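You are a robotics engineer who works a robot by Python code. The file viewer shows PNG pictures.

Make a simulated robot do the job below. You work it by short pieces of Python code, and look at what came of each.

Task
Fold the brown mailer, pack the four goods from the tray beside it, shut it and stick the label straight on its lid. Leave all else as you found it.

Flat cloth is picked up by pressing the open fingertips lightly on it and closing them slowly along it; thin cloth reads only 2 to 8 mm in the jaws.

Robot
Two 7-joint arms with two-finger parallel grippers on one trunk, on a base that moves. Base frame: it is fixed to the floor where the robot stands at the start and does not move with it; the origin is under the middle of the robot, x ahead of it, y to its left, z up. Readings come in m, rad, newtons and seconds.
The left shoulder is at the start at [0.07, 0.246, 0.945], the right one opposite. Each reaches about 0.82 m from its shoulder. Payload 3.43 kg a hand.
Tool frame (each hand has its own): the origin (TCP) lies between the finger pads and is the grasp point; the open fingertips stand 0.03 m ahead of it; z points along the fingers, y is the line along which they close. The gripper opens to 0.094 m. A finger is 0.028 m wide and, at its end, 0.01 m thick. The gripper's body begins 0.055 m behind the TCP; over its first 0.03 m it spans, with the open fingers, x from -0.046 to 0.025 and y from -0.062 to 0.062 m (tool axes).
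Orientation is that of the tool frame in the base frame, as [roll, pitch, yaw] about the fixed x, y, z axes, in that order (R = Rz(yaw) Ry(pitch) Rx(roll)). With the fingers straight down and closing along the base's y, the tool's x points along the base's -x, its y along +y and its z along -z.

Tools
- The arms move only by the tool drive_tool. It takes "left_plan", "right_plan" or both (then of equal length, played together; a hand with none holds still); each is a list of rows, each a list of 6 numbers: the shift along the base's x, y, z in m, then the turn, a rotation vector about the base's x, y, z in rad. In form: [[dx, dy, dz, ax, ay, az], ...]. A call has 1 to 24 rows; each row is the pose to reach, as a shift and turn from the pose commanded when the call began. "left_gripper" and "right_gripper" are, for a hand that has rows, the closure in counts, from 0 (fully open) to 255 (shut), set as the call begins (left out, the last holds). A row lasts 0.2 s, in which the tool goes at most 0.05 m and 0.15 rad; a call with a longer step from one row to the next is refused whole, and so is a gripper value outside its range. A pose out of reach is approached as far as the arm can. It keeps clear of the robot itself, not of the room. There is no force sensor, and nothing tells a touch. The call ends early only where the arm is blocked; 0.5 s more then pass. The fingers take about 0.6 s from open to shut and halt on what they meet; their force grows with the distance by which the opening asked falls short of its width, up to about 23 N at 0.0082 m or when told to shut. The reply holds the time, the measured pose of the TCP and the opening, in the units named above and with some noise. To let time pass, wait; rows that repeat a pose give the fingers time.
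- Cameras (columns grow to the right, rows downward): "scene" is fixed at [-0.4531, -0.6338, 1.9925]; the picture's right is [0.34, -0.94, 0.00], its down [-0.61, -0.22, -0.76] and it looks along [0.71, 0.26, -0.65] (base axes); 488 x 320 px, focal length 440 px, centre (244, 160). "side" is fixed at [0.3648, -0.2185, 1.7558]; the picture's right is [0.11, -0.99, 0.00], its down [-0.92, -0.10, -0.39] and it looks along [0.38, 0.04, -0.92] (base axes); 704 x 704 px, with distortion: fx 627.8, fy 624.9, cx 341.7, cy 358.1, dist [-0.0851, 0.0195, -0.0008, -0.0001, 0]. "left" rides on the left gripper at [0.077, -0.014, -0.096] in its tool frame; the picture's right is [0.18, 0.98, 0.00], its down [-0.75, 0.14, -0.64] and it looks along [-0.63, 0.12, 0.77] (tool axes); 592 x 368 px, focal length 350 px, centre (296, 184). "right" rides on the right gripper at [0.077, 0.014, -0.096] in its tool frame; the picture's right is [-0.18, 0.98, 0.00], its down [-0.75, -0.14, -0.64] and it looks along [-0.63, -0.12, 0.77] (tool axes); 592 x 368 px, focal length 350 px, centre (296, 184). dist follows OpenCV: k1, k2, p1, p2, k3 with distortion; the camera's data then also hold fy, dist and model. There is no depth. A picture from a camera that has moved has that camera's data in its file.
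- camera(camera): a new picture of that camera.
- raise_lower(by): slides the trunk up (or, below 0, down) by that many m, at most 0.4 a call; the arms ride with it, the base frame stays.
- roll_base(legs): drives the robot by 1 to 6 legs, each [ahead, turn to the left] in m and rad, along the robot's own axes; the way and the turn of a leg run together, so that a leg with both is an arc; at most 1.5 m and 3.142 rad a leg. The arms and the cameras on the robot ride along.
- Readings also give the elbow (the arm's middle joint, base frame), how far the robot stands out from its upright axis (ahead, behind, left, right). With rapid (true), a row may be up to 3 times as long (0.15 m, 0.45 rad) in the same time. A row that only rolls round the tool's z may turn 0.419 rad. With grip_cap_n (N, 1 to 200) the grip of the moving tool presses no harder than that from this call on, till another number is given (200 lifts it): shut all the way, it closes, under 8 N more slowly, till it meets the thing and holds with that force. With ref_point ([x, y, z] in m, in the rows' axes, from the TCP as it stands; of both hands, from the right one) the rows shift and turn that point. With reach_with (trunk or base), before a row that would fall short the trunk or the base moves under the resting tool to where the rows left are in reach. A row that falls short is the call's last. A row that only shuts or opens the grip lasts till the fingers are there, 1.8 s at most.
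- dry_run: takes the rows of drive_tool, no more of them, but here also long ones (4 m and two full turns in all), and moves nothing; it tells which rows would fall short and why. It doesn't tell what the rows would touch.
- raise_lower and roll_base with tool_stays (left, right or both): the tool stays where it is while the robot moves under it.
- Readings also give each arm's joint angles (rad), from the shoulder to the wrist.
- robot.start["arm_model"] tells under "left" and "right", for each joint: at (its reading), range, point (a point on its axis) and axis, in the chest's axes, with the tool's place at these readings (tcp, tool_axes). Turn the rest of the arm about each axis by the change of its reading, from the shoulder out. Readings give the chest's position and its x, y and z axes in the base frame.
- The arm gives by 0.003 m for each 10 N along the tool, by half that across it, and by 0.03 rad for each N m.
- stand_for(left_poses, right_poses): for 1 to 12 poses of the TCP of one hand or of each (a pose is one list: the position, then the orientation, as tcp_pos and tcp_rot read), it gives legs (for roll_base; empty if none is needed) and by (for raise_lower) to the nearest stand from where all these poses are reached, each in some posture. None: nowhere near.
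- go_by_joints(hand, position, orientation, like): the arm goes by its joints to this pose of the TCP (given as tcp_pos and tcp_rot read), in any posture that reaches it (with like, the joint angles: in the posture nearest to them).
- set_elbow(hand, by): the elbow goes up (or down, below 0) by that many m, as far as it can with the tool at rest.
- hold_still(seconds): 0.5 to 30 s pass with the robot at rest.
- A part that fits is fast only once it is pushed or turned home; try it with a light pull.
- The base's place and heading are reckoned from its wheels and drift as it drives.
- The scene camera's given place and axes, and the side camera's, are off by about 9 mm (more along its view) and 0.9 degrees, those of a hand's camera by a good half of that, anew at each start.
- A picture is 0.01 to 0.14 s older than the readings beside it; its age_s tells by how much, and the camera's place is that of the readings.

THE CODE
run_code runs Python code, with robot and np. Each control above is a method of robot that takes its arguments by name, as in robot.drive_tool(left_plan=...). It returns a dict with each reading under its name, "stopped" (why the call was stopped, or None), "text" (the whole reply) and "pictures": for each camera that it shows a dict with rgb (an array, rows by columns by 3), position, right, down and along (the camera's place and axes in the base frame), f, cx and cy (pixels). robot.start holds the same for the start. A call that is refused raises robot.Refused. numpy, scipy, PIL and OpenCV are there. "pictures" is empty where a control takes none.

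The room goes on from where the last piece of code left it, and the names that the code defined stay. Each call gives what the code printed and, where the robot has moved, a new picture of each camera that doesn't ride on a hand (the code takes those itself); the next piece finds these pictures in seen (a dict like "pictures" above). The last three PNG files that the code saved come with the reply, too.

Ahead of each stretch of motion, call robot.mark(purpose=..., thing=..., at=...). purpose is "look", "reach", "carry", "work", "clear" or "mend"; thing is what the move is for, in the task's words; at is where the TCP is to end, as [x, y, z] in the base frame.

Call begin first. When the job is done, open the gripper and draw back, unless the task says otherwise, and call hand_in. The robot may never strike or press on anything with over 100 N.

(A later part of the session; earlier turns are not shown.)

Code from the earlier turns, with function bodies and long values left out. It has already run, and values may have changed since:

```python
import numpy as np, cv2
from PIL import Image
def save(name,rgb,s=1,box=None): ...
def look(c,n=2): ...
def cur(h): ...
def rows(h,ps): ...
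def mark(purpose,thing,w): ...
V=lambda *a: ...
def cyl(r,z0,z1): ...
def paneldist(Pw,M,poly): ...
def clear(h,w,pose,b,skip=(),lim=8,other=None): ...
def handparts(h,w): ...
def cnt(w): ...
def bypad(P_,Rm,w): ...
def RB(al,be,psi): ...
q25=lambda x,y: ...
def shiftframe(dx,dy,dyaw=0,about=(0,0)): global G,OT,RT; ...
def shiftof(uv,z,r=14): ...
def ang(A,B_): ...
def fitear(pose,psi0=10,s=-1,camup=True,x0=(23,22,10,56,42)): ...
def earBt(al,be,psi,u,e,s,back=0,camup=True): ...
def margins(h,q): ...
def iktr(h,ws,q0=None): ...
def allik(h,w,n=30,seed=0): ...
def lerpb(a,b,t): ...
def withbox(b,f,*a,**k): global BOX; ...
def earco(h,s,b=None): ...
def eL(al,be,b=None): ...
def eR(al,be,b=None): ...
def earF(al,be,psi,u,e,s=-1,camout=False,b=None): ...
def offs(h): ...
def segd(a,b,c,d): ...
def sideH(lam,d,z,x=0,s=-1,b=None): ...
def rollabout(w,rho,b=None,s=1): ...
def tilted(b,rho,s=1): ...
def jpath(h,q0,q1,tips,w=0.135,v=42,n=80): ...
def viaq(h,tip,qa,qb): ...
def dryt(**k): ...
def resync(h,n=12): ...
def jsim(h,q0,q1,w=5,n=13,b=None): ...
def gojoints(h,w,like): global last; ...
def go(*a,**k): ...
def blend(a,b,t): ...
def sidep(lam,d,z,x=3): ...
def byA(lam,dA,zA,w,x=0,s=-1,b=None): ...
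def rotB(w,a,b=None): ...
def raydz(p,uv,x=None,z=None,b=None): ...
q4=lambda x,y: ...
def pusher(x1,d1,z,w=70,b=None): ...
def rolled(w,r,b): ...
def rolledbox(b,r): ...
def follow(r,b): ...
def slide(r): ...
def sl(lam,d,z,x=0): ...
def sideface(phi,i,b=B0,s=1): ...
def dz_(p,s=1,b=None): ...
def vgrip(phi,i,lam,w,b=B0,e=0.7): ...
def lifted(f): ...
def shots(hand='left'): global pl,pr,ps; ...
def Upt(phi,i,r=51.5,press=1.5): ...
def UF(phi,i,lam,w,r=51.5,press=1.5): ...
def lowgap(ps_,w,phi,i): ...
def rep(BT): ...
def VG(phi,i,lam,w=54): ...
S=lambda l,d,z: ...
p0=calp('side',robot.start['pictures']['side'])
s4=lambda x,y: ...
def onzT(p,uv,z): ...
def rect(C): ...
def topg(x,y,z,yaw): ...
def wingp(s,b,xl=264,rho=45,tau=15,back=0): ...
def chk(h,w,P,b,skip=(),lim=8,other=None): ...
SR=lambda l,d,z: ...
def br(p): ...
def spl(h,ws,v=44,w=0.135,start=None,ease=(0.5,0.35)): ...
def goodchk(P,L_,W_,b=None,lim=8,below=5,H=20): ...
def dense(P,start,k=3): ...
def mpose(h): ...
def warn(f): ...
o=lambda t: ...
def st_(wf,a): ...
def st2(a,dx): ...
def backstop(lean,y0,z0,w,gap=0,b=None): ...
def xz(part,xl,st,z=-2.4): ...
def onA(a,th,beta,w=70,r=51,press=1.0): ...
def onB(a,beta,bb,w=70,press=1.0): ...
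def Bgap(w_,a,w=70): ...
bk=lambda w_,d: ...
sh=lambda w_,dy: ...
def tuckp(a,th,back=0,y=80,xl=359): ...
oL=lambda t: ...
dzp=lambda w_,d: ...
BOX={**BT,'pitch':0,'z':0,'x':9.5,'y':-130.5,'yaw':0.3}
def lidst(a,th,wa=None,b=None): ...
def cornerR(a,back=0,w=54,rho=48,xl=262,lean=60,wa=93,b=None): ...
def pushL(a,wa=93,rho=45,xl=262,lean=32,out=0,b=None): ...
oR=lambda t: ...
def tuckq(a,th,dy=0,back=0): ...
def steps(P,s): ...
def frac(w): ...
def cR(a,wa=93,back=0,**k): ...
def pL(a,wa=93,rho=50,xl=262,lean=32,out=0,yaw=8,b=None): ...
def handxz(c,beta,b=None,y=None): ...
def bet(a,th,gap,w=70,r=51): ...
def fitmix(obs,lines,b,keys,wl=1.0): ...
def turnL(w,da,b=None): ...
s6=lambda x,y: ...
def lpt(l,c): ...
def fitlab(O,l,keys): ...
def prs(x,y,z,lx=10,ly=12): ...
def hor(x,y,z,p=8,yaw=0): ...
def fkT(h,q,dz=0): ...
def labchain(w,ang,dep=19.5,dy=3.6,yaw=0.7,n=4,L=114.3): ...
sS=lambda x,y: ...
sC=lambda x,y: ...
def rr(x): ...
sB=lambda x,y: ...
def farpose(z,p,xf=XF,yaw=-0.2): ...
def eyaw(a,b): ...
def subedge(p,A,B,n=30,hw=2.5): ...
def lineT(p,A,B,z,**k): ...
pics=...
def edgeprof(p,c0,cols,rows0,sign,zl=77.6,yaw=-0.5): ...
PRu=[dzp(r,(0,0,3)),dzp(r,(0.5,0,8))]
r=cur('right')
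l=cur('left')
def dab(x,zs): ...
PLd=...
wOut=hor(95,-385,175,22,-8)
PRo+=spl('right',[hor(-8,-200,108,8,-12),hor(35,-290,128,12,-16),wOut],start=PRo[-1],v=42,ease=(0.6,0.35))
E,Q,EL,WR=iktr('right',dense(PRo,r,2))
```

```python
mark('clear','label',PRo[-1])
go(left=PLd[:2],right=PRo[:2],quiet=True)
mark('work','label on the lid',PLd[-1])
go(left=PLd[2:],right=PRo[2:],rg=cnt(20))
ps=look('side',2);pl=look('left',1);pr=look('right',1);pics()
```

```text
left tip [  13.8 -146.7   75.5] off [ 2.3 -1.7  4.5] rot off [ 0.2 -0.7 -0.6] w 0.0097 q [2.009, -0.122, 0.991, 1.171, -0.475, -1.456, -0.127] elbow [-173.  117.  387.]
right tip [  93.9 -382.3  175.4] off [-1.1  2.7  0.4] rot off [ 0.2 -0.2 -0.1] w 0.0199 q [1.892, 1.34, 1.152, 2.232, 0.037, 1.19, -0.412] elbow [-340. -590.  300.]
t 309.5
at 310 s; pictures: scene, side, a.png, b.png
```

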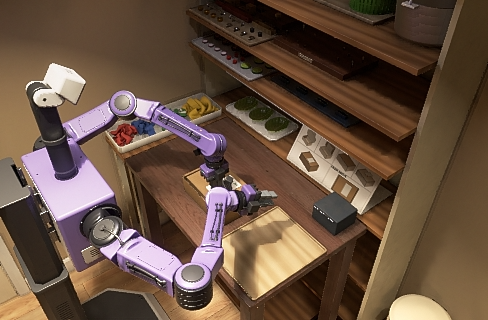

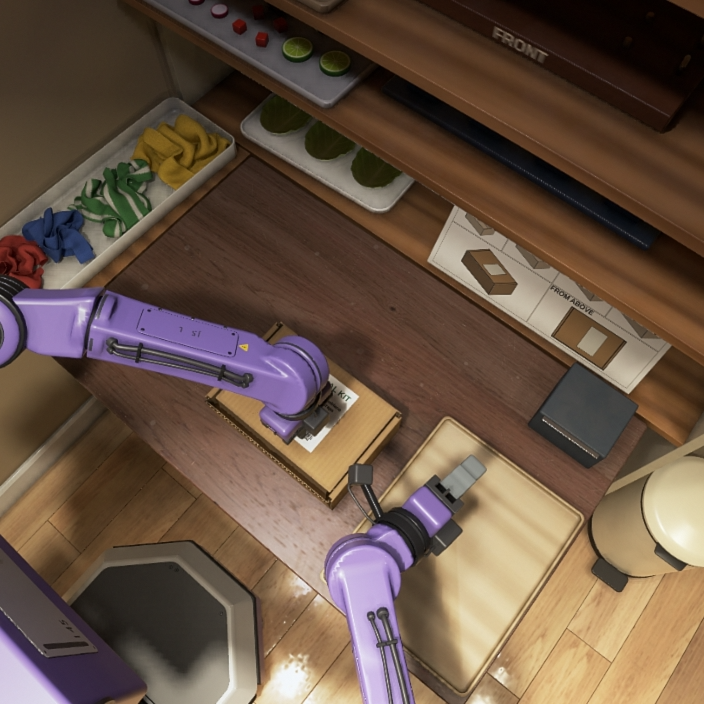

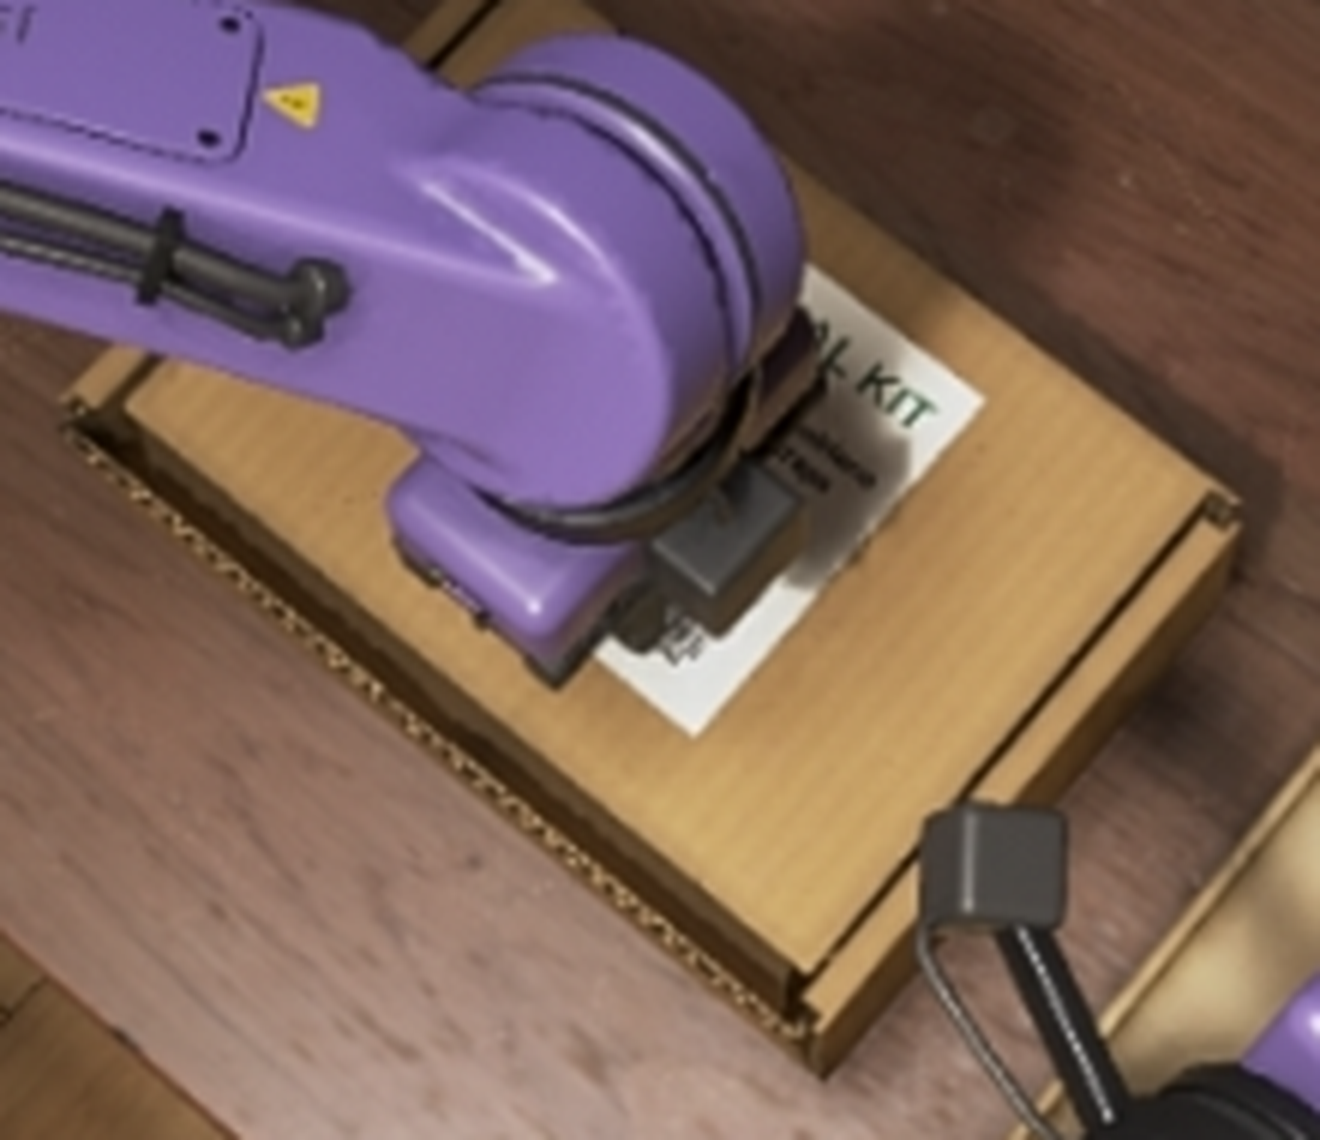

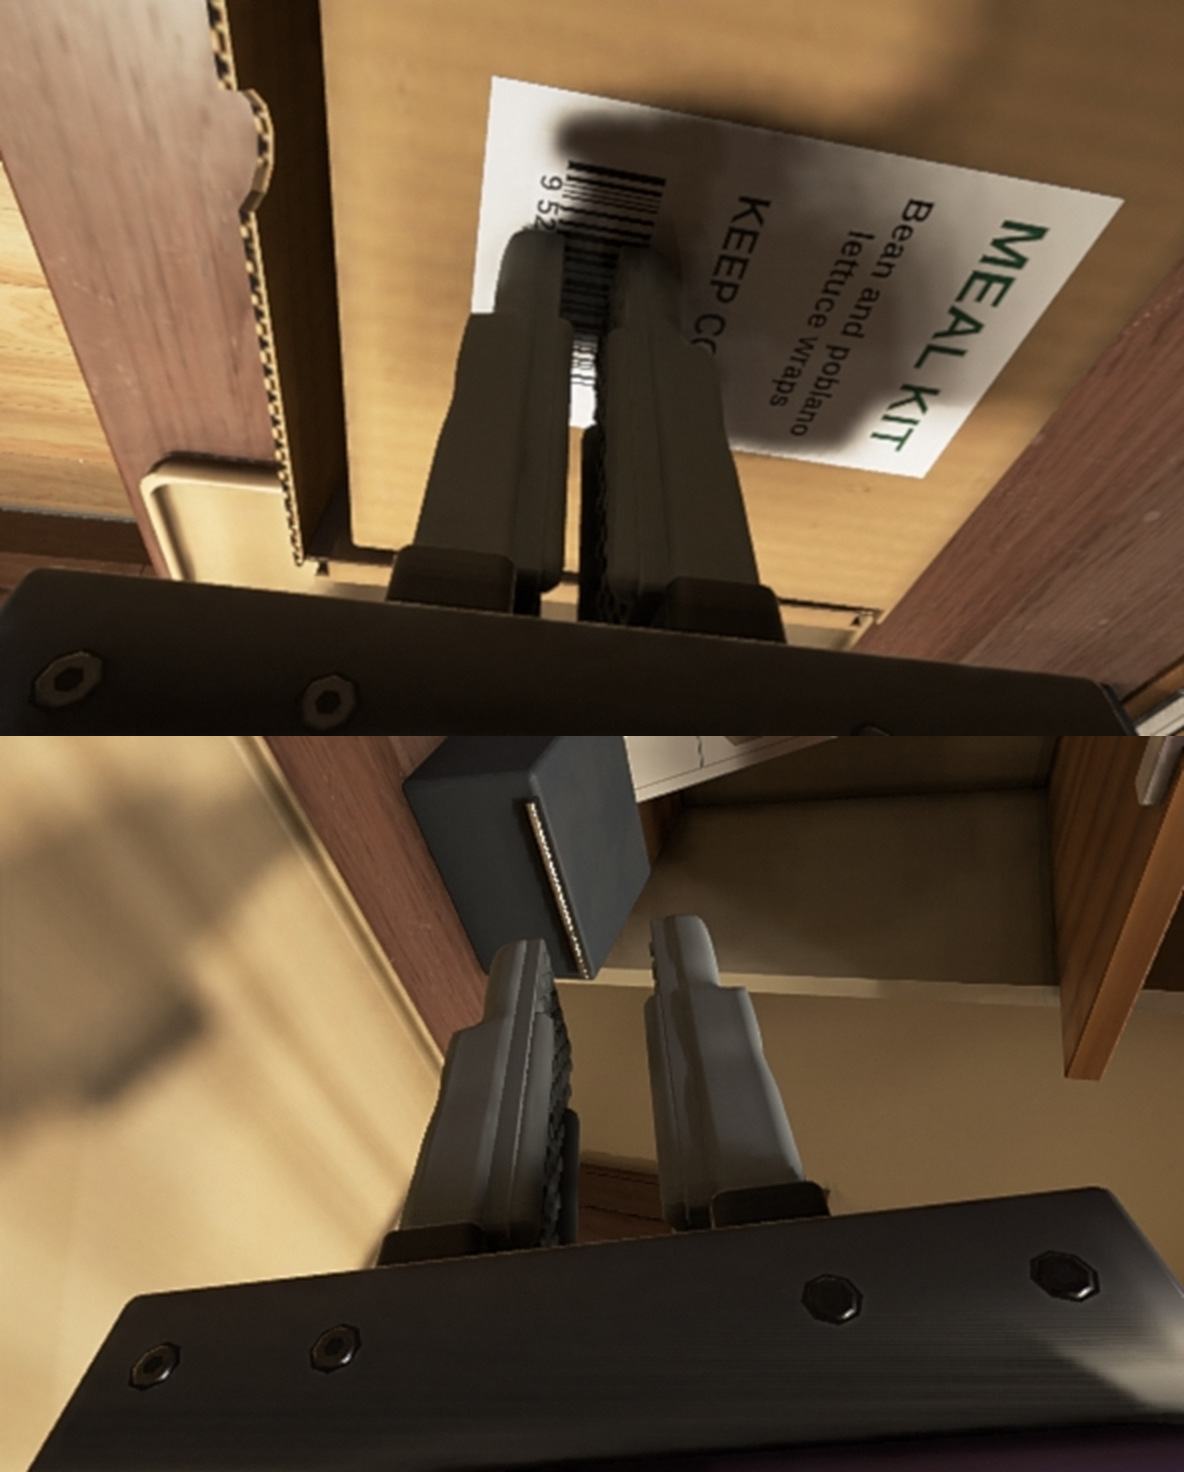

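```python
PLf=[prs(12,-145,79,0,0),prs(22,-145,89,0,0),prs(50,-145,94,0,0),prs(78,-145,91,0,0)]+dab(87,(83,77.5,73.6,73.6,73.6))
mark('work','label on the lid',PLf[-1])
go(left=PLf)
wEnd=prs(10,90,215,8,0)
PLe=[prs(87,-145,84,0,0)];mark('clear','mailer',wEnd)
PLe+=spl('left',[prs(80,-120,125,2,0),prs(45,-10,190,6,0),wEnd],start=PLe[0],v=42,ease=(0.6,0.35))
s=warn(lambda:chk('left',94,PLe[1:],BOX,lim=12,other=('right',94,[cur('right')])));E=iktr('left',PLe)[0];print(E.max())
if not s and E.max()<0.002:
    go(left=PLe[:2],quiet=True)
    go(left=PLe[2:],right=[cur('right')],lg=0,rg=0)
    ps=look('side',3);pl=look('left',1);pr=look('right',1);psc=look('scene',2)
    save('a.png',ps['rgb'],6,(195,310,415,520));save('b.png',pl['rgb'],2);save('c.png',psc['rgb'],9,(165,140,285,240))
```

```text
left tip [  86.6 -146.8   75.9] off [-0.4 -1.8  2.3] rot off [ 0.1 -0.4 -0.7] w 0.0091 q [1.801, -0.316, 0.963, 0.564, -0.36, -1.705, -0.311] elbow [-170.   65.  325.]
right tip [  93.8 -382.6  175.5] off [-1.2  2.4  0.5] rot off [ 0.2 -0.2 -0.1] w 0.0199 q [1.892, 1.34, 1.152, 2.232, 0.037, 1.192, -0.412] elbow [-340. -590.  300.]
t 311.4
0.0001874111097342167
left tip [ 11.9  89.9 217.9] off [ 1.9 -0.1  2.9] rot off [-0.1 -0.3 -0.5] w 0.0938 q [2.435, 0.602, 0.932, 1.719, -0.536, -1.599, -0.251] elbow [-264.  322.  461.]
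right tip [  92.6 -381.6  175.1] off [-2.4  3.4  0.1] rot off [ 0.2 -0.1  0. ] w 0.0937 q [1.894, 1.342, 1.154, 2.232, 0.042, 1.19, -0.414] elbow [-342. -592.  300.]
t 314.9
at 315 s; pictures: scene, side, a.png, b.png, c.png
```

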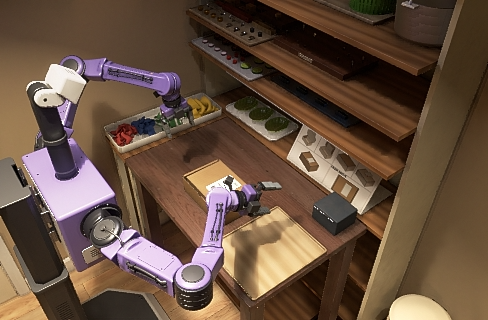

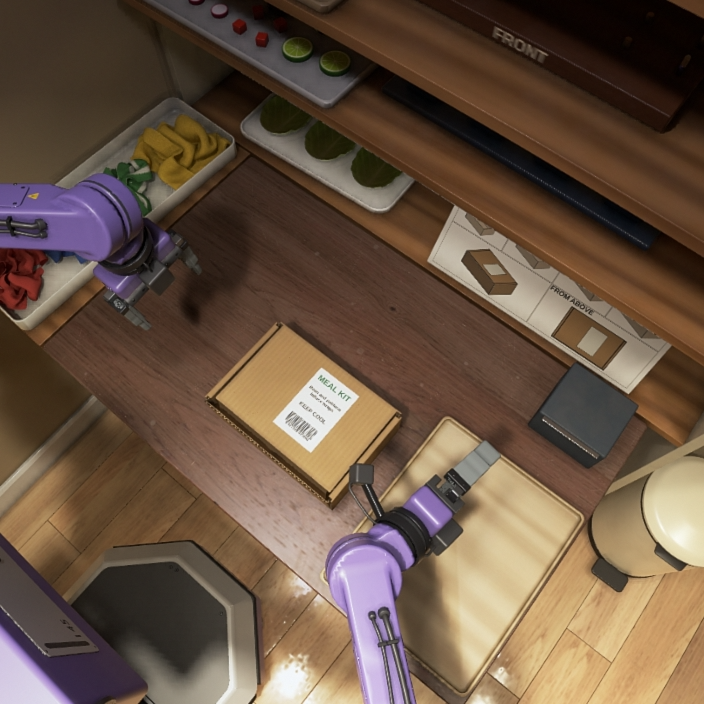

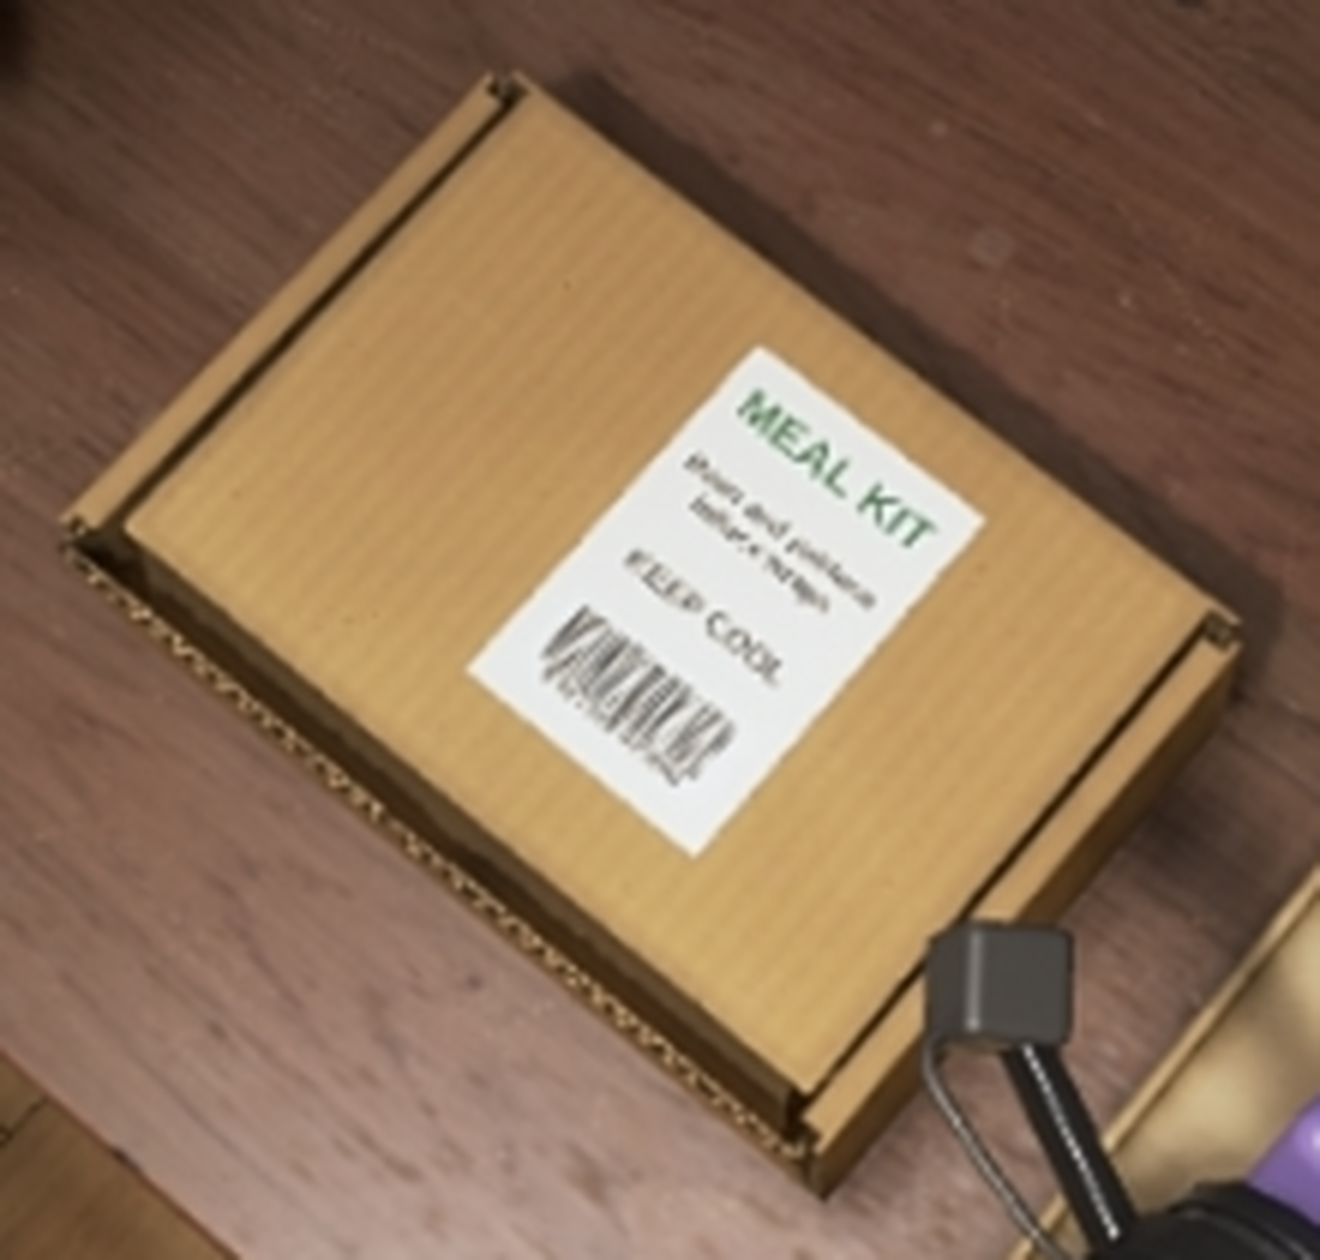

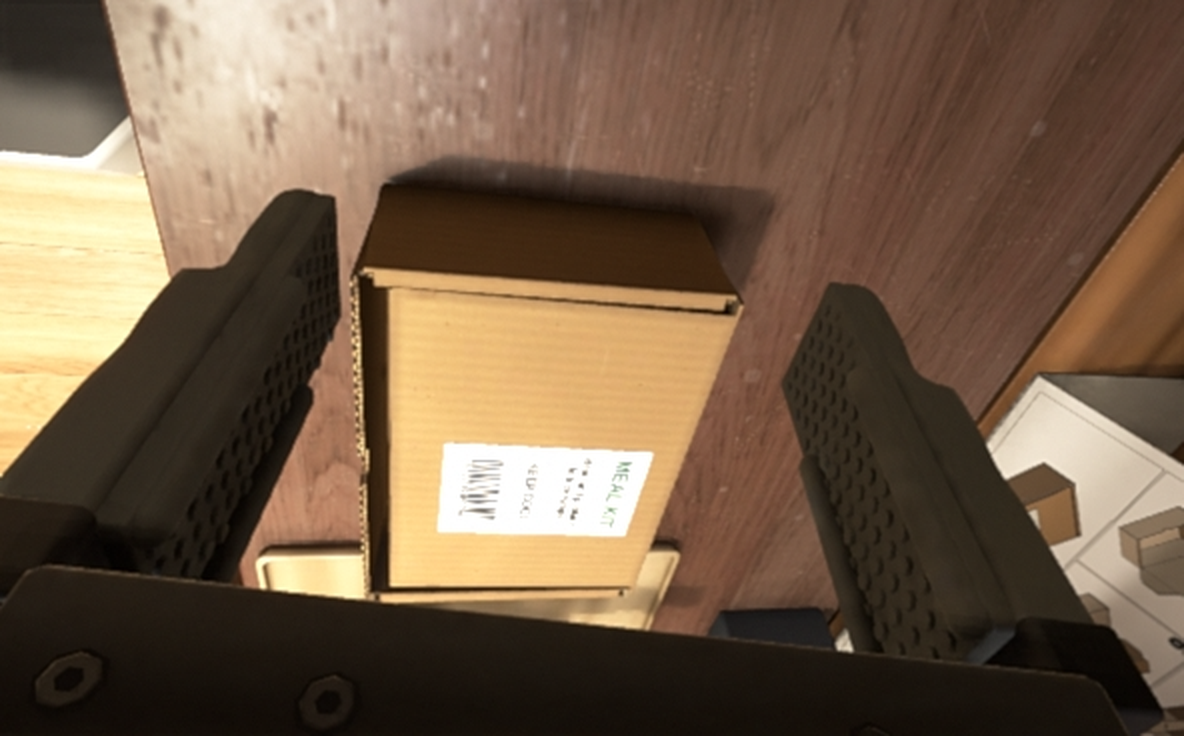

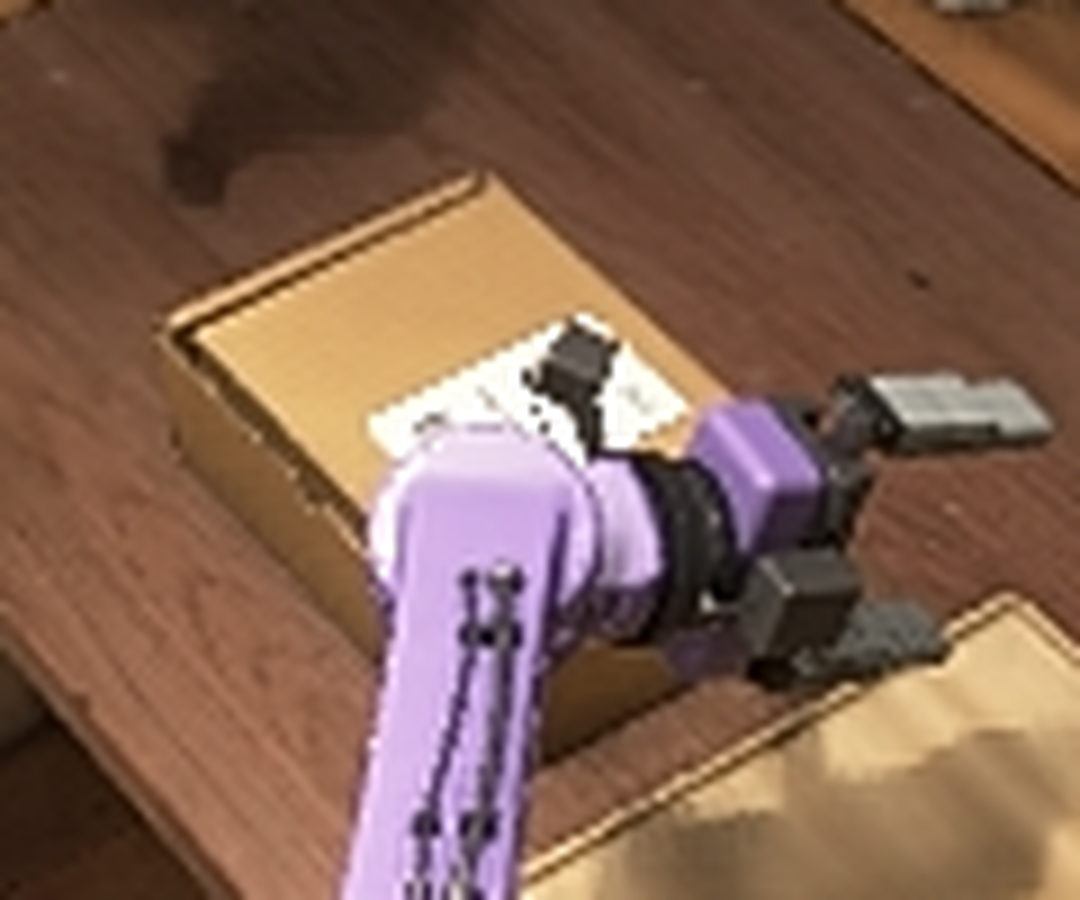

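```python
sE=lambda x,y:V(x/6+195,y/6+310)
for n,A,B,z,hw in(('label far',(759,344),(986,518),78.5,2.5),('label near',(466,669),(695,858),76.2,2.5),('label left',(466,669),(759,344),77.3,2.5),('label right',(695,858),(986,518),77.3,2.5),('lid back',(530,80),(1212,612),79,2.5),('lid left',(124,523),(520,103),77,1.2),('lid front',(140,545),(800,1092),75.5,1.5)):
    print(n,lineT(ps,sE(*A),sE(*B),z,hw=hw))
a0=p0['rgb'];a1=ps['rgb']
Image.fromarray(np.concatenate([a0,a1],1)).save('a.png')
Image.fromarray(((a0.astype(float)+a1)/2).astype(np.uint8)).resize((1408,1408),Image.LANCZOS).save('b.png')
```

```text
label far (array([ 106.4, -145.8,   78.5]), -0.4)
label near (array([  -8.9, -145.3,   76.2]), -0.5)
label left (array([  48.5, -106.8,   77.3]), -0.01)
label right (array([  48. , -183.7,   77.3]), -0.13)
lid back (array([ 125.7, -129.6,   79. ]), -0.22)
lid left (array([ 41.3, -11.7,  77. ]), 0.24)
lid front (array([ -36.4, -132.4,   75.5]), -0.22)
at 315 s; pictures: a.png, b.png
```

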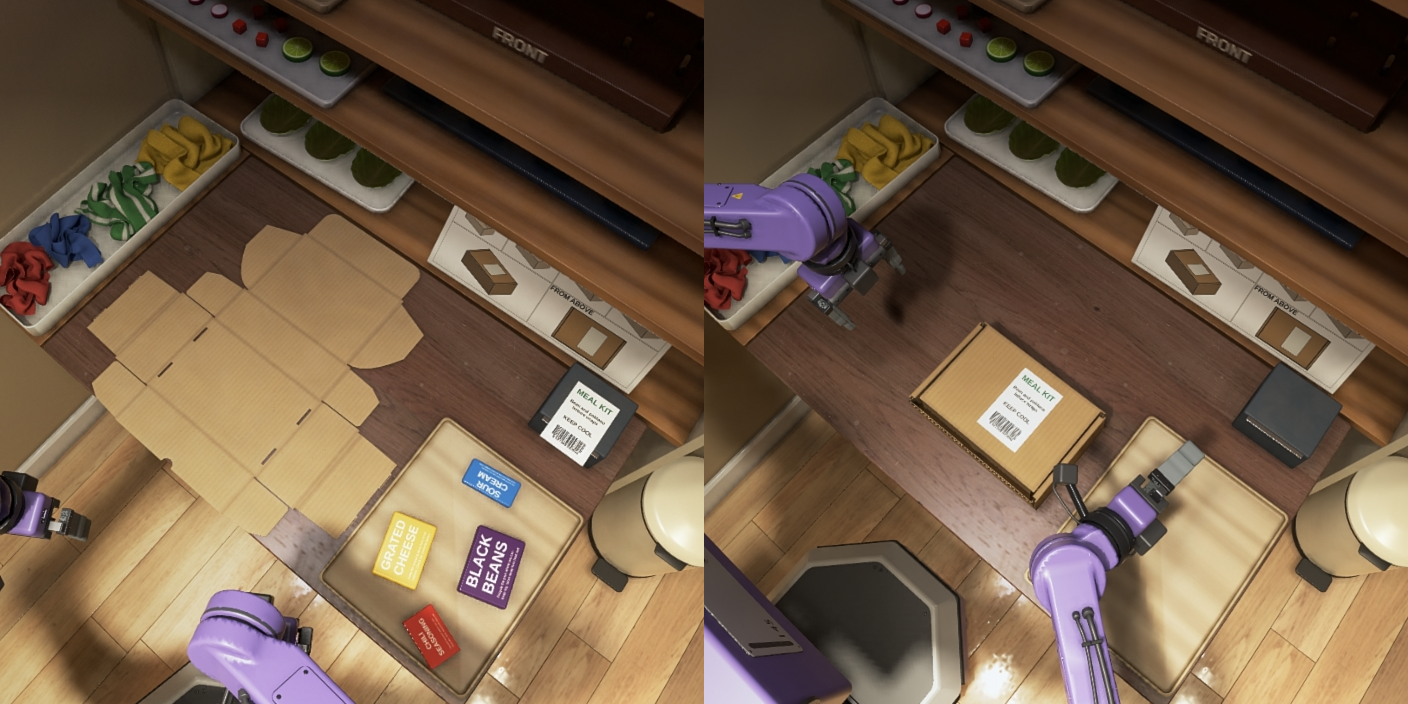

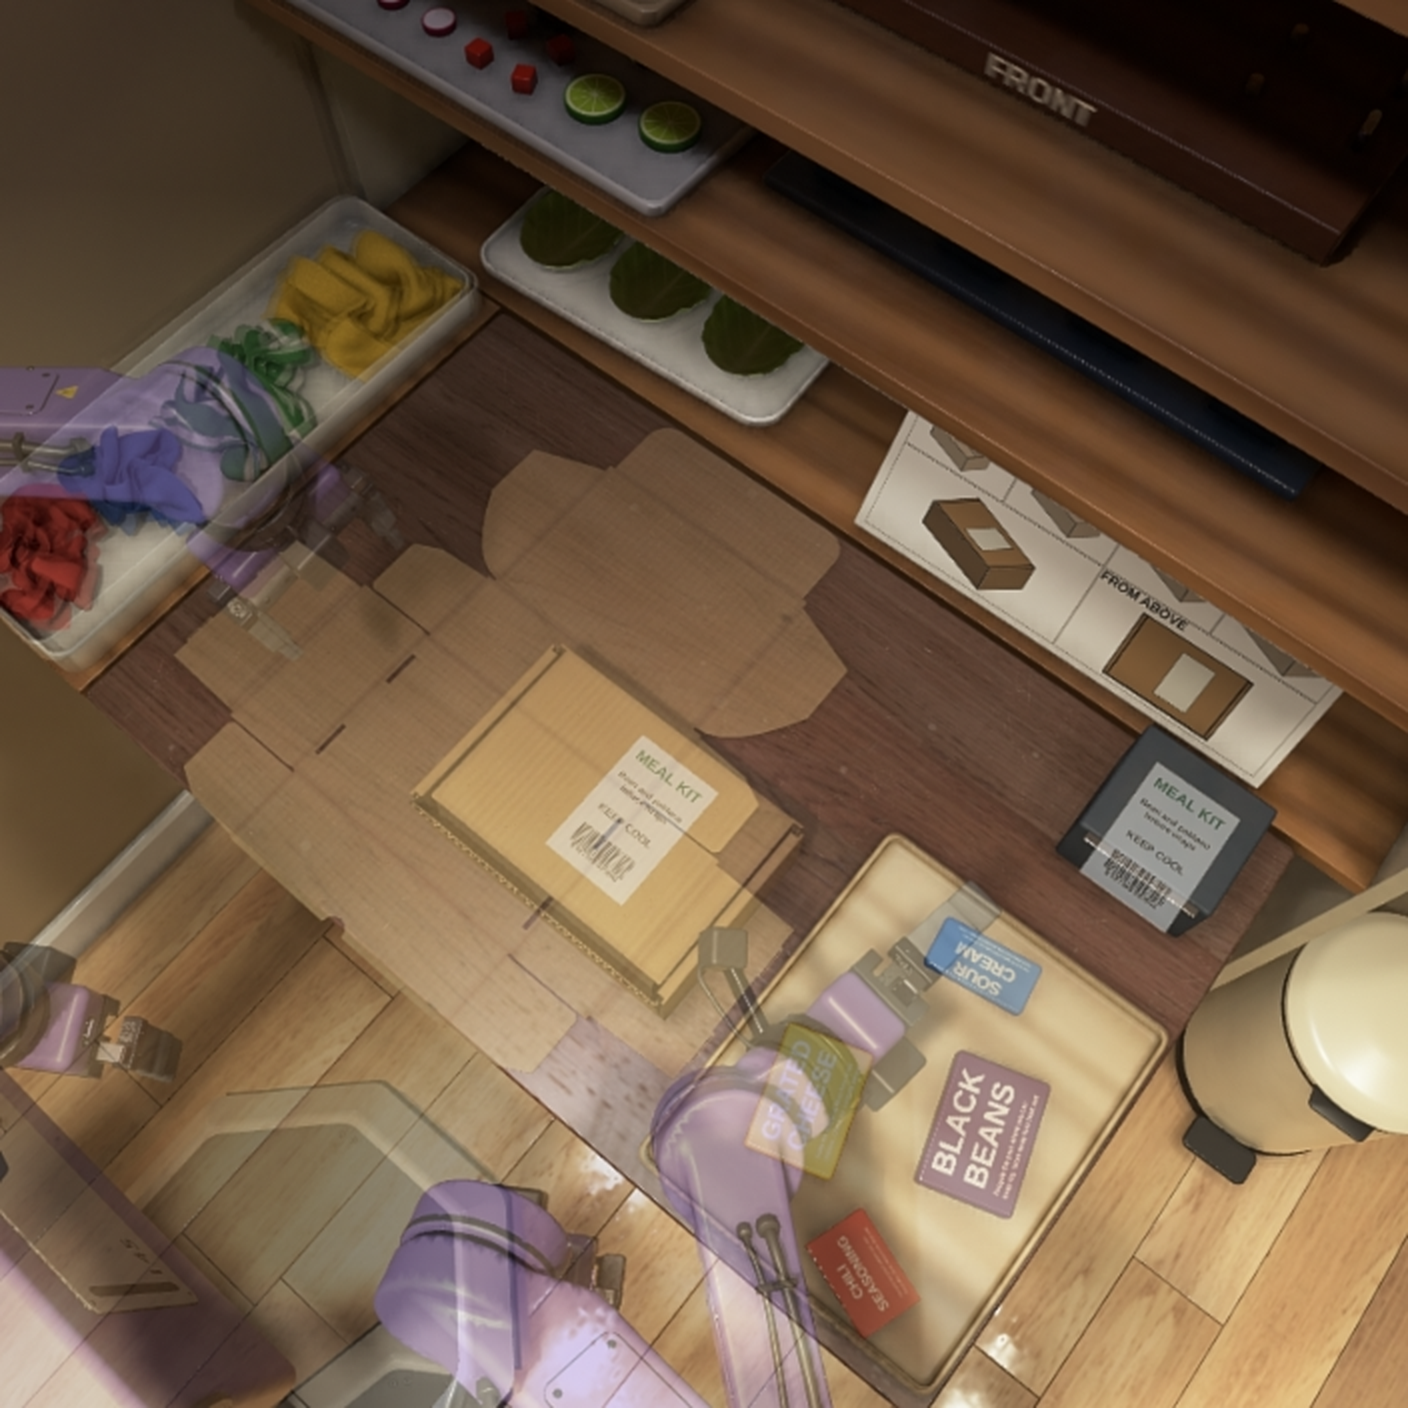

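Request:
hand_in()

```text
Handed in.
```

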